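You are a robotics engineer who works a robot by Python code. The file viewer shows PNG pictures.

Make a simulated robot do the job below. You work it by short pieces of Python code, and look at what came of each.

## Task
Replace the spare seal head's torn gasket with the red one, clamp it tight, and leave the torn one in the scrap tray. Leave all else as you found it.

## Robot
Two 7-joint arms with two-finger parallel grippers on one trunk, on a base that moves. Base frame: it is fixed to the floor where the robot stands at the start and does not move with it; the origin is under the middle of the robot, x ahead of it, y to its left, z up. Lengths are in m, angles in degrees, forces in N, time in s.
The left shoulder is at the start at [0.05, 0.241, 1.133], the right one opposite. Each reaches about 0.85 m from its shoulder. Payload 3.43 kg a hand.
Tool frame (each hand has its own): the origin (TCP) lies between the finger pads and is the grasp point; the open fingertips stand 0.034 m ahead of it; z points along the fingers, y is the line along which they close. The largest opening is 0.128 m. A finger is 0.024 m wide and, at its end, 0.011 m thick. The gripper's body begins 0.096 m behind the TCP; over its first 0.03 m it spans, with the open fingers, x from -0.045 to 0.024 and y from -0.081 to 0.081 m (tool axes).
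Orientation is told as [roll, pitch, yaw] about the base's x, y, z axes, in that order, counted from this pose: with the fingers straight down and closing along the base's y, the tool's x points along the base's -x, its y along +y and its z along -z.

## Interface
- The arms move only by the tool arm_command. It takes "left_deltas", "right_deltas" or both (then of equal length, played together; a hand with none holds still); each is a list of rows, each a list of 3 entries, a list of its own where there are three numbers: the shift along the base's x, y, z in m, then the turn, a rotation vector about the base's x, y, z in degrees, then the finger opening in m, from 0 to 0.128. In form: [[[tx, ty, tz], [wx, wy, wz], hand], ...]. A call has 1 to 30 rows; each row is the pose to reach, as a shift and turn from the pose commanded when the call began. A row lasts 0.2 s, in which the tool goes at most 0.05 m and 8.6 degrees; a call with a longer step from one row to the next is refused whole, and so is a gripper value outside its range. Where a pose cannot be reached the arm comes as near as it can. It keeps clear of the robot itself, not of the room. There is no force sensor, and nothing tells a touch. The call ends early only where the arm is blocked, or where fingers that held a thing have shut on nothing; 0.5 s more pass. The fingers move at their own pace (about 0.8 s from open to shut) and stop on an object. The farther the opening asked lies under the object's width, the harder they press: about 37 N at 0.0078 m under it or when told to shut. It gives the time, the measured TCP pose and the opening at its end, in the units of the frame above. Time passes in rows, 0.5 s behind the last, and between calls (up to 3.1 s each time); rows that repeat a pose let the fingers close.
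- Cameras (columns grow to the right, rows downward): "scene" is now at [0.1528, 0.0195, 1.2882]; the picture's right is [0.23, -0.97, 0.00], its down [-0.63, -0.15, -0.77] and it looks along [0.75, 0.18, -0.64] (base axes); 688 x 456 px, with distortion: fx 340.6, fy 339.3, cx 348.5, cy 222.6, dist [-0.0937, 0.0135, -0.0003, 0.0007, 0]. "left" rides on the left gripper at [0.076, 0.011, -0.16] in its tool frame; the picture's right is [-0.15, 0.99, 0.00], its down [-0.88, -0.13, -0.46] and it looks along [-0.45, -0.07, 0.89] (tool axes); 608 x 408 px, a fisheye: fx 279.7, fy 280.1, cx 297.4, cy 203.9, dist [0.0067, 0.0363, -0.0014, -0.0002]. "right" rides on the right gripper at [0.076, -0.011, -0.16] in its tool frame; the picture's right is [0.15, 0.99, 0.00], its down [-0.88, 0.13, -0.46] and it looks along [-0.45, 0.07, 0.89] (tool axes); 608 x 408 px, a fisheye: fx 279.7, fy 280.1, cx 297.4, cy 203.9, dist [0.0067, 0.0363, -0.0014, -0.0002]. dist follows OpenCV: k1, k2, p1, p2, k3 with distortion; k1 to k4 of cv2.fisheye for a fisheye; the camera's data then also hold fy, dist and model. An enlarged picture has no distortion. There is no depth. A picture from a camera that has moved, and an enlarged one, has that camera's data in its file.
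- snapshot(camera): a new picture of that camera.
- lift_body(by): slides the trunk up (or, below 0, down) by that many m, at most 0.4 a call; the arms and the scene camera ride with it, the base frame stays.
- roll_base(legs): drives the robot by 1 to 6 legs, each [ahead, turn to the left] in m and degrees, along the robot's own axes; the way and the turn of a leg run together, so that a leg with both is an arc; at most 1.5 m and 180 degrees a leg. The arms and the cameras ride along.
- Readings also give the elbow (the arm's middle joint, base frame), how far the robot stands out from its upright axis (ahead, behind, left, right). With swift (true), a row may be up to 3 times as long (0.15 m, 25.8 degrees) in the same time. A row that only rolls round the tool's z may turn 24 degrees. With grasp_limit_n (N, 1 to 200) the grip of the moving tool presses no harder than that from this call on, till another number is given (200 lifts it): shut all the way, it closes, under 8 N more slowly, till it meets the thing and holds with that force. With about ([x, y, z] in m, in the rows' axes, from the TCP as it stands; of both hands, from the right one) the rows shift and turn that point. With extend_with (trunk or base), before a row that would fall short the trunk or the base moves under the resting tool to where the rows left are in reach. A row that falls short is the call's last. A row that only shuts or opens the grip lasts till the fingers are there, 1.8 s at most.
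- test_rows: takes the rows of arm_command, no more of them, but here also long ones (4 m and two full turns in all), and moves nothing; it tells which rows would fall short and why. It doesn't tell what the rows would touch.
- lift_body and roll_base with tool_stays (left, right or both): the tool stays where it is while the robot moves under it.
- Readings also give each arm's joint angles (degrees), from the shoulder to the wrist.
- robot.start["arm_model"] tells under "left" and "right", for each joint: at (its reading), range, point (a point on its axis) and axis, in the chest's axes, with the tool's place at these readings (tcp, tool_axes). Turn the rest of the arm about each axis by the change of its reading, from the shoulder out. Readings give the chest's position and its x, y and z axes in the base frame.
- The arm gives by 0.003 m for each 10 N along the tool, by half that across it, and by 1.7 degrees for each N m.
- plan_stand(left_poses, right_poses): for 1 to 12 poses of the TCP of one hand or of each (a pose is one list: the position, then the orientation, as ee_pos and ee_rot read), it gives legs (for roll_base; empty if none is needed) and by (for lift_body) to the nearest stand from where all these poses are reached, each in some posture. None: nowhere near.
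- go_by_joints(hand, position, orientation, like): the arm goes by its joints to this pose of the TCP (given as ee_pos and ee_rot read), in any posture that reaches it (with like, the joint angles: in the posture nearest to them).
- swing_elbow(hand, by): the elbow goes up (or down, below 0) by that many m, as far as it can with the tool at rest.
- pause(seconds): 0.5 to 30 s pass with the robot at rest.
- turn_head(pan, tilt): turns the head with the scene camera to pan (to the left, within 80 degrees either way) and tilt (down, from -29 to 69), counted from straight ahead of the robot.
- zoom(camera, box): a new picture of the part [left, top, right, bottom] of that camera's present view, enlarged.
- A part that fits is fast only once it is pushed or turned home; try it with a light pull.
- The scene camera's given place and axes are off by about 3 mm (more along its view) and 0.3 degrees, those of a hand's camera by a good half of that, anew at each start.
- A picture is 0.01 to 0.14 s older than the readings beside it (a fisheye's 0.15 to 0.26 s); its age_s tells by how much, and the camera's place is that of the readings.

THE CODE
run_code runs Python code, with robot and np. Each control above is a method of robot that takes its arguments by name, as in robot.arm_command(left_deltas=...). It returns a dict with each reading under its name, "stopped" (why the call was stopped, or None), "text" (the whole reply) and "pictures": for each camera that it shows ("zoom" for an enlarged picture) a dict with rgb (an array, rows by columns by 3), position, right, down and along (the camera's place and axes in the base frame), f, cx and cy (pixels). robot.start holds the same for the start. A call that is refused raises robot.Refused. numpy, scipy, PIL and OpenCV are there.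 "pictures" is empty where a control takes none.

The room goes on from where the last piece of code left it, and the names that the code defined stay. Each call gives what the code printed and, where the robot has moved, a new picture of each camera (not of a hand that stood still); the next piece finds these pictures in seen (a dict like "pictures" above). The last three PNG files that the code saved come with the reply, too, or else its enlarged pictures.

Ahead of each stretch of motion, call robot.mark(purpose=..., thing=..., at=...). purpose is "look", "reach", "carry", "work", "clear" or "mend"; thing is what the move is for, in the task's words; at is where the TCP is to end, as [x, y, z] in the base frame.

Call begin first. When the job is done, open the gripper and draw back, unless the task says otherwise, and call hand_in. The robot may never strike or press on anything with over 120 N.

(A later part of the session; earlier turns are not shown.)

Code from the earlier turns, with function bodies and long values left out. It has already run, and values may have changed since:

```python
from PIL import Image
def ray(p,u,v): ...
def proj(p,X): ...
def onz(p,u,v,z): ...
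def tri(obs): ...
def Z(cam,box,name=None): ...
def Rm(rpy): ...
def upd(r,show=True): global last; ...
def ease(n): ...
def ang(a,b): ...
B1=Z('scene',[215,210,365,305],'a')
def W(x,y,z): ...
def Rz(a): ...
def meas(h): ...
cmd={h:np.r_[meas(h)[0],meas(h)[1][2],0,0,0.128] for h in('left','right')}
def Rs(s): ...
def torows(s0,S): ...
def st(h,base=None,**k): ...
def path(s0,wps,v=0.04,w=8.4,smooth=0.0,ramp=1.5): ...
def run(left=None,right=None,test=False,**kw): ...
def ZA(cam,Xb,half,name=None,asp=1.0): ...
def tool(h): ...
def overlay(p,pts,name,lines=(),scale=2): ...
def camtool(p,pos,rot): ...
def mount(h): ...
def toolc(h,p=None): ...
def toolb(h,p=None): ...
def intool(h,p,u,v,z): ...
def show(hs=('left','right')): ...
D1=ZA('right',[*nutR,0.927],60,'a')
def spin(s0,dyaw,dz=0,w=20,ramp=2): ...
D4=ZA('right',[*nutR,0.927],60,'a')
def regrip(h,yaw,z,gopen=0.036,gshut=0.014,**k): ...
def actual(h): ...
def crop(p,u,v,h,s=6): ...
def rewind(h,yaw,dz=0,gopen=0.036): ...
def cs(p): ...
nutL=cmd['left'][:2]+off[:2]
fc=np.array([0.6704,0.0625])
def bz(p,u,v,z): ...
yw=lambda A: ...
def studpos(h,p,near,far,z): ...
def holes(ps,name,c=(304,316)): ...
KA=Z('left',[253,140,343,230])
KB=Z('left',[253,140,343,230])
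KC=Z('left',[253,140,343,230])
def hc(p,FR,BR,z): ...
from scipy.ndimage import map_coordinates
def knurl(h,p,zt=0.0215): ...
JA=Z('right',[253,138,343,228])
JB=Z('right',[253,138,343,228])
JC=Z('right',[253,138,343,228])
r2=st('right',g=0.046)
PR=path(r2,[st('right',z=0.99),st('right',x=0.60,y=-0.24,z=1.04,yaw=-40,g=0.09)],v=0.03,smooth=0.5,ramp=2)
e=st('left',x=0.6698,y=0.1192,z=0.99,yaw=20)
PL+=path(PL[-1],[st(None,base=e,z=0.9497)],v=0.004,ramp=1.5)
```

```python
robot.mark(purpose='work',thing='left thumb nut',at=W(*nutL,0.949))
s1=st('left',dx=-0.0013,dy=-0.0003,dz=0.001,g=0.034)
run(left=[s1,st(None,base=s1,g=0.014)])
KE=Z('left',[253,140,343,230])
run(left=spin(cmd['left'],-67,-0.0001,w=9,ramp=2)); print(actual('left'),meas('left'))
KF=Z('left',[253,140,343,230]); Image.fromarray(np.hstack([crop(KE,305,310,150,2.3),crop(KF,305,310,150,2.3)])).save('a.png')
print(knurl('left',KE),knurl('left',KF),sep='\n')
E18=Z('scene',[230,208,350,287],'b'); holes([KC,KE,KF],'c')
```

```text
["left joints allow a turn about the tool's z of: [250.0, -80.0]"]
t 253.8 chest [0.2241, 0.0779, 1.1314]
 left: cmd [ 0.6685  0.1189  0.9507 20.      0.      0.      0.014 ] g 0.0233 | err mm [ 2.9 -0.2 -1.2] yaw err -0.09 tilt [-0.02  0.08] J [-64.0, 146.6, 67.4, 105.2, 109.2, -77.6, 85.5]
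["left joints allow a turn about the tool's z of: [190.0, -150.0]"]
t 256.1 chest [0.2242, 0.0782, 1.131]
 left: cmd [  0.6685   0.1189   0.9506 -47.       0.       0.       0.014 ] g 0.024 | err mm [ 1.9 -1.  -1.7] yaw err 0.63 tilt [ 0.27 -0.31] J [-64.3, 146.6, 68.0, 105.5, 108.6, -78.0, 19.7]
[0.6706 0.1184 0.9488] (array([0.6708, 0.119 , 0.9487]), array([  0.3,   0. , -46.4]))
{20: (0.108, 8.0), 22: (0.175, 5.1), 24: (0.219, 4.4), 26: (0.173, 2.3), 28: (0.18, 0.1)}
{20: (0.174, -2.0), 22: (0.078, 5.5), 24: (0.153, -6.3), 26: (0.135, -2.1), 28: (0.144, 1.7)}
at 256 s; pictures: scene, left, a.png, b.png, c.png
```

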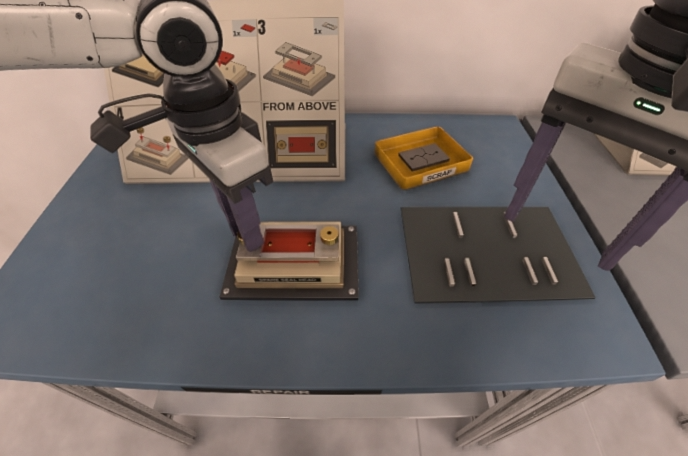

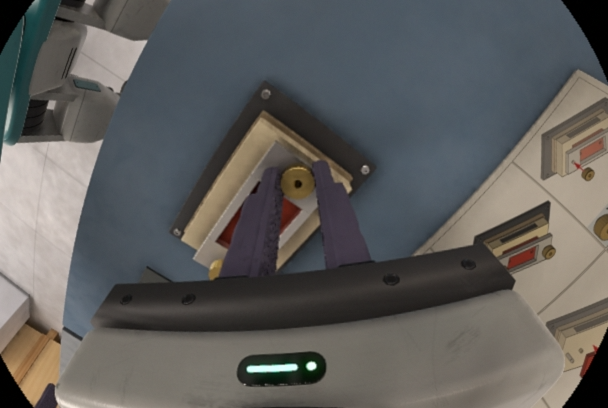

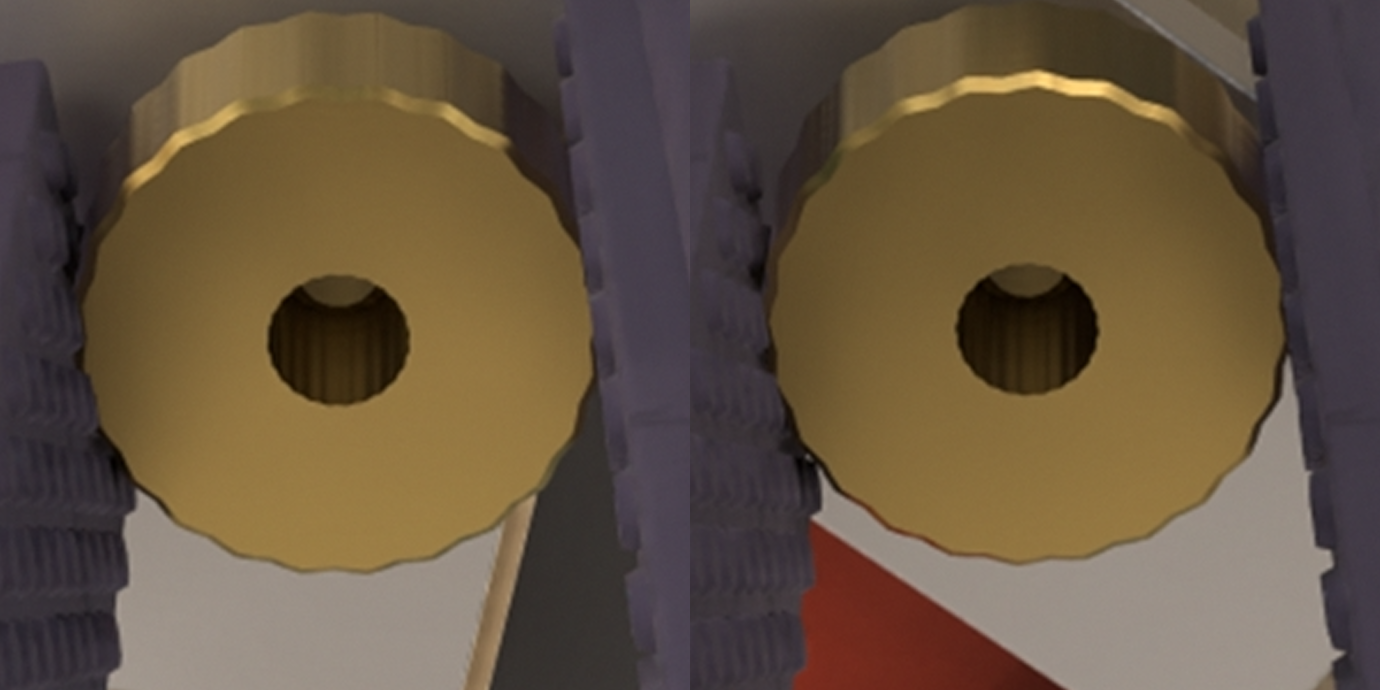

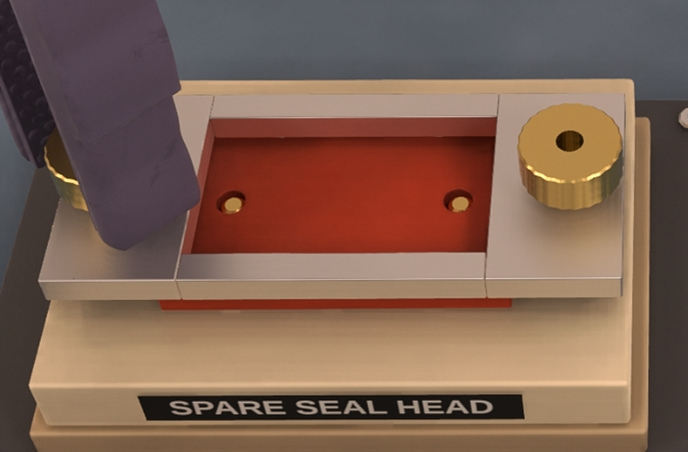

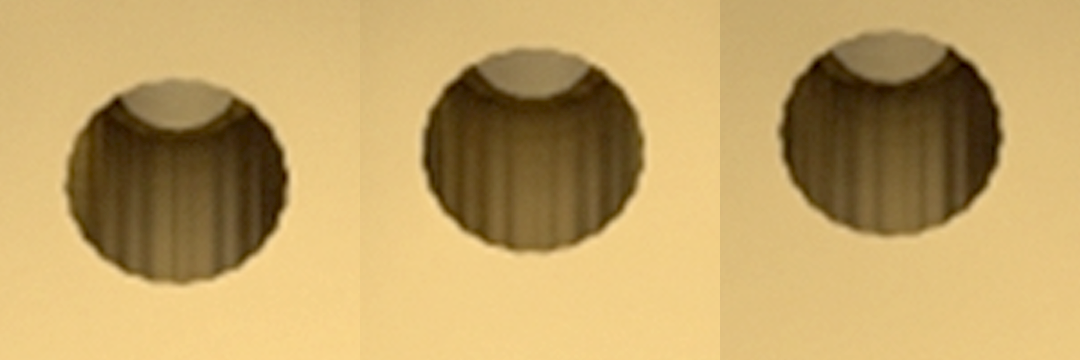

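```python
def depth(h,p,c0,zt):
    T,R=toolc(h,p); im=p['rgb'].astype(float).mean(2); c=intool(h,p,*c0,zt); o=R.T@(p['position']-T)
    # refine bore centre from its rim (far half)
    pts=[]
    for a in np.radians(np.arange(60,301,10)):
        rr=np.linspace(0.0022,0.0045,93); X=c+np.c_[np.cos(a)*rr,np.sin(a)*rr,0*rr]; uv=proj(p,T+X@R.T); v=map_coordinates(im,[uv[:,1],uv[:,0]],order=3)
        pts.append(X[np.argmax(np.gradient(v))][:2])
    pts=np.array(pts); x=np.linalg.lstsq(np.c_[2*pts,np.ones(len(pts))],(pts**2).sum(1),rcond=None)[0]; c=np.r_[x[:2],zt]
    u=(o-c)[:2]; L=np.linalg.norm(u); u/=L; n=np.array([-u[1],u[0]]); s=np.linspace(0.0005,0.0026,211); v=0
    for k in np.linspace(-.0003,.0003,7):
        X=np.c_[c[:2]+s[:,None]*u+k*n,0*s+zt]; uv=proj(p,T+X@R.T); v=v+map_coordinates(im,[uv[:,1],uv[:,0]],order=3)
    e=s[np.argmax(np.gradient(v))]; H=zt-o[2]
    return round(float((e+0.002)/(L-e)*H*1e3),2)
print('right first',depth('right',D1,(320,304),.0209),'after 304 out',depth('right',D4,(305,309.5),.0213))
print('right now',depth('right',JA,(305,316),.0225),depth('right',JB,(304.5,322),.0225),depth('right',JC,(305,316),.0225))
print('left',[depth('left',p,c,.021) for p,c in[(KA,(303,317)),(KB,(303,317)),(KC,(303,316)),(KE,(302.5,308)),(KF,(302,303))]])
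```

```text
right first 8.88 after 304 out 9.81
right now 9.27 8.84 9.02
left [9.32, 8.61, 8.82, 8.79, 8.77]
at 256 s; pictures: none, as the robot has not moved
```

```python
l2=st('left',g=0.046)
robot.mark(purpose='clear',thing='left thumb nut',at=W(0.57,0.36,1.05))
run(left=[l2]+path(l2,[st(None,base=l2,z=0.995),st(None,base=l2,x=0.57,y=0.36,z=1.05,yaw=0,g=0.09)],v=0.03,smooth=0.5,ramp=2))
F1=Z('scene',[215,210,365,305]); Image.fromarray(np.vstack([B1['rgb'],F1['rgb']])).save('a.png')
F2=Z('scene',[365,118,485,197],'b'); F3=ZA('left',[*fc,0.91],50,'c')
```

```text
["left joints allow a turn about the tool's z of: [210.0, -130.0]"]
t 259.5 chest [0.2245, 0.0771, 1.1329]
 left: cmd [0.57 0.36 1.05 0.   0.   0.   0.09] g 0.0888 | err mm [-0.2 -0.6 -1.4] yaw err 0.31 tilt [-0.08 -0.25] J [-31.7, 101.4, 56.9, 117.7, 110.7, -106.4, 39.2]
at 259 s; pictures: scene, left, a.png, b.png, c.png
```

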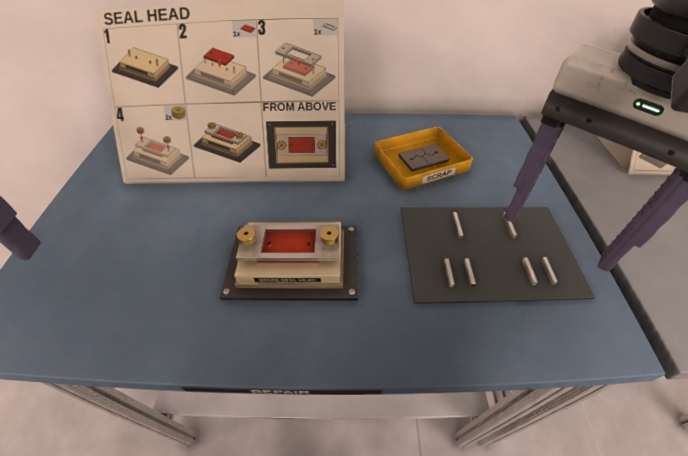

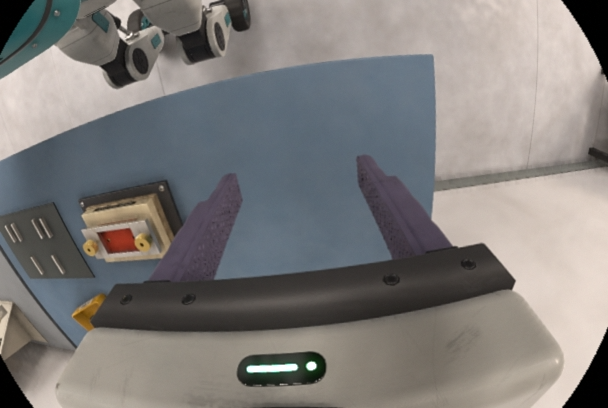

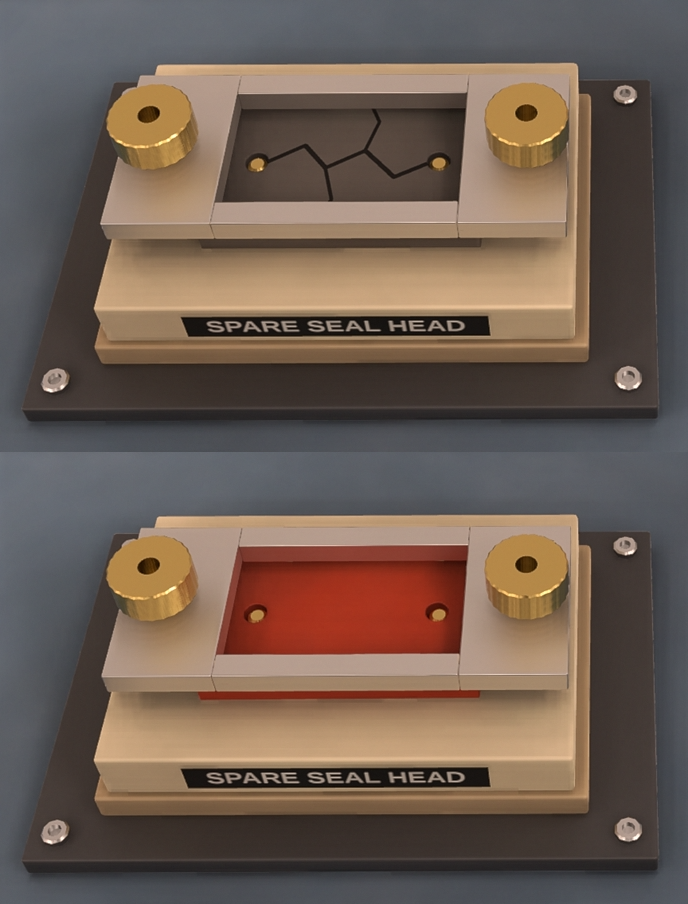

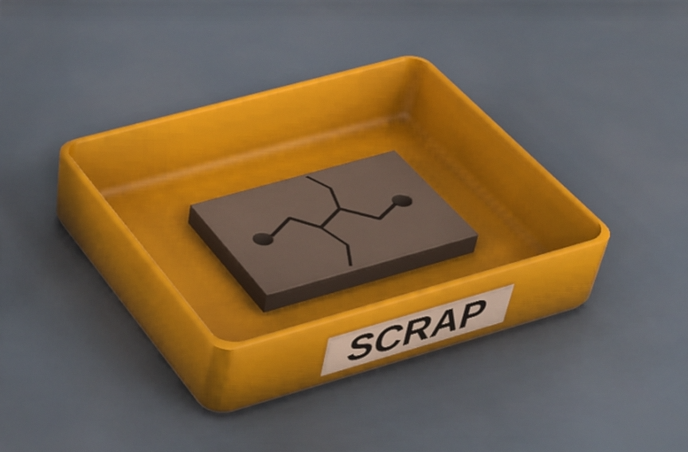

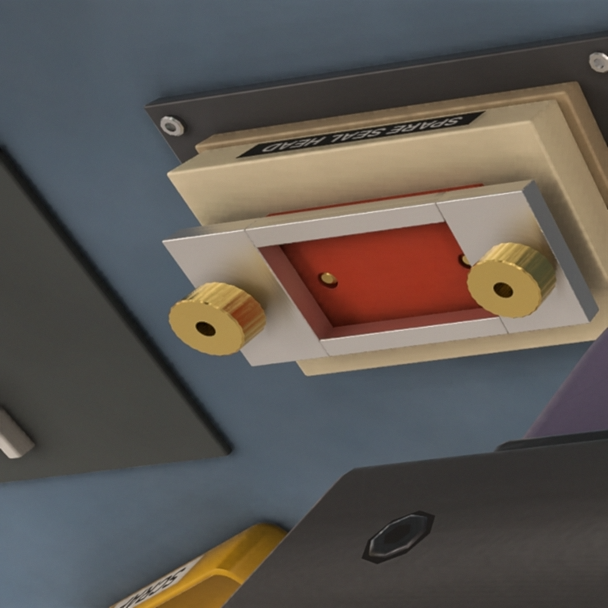

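Request:
hand_in()

```text
Handed in.
```

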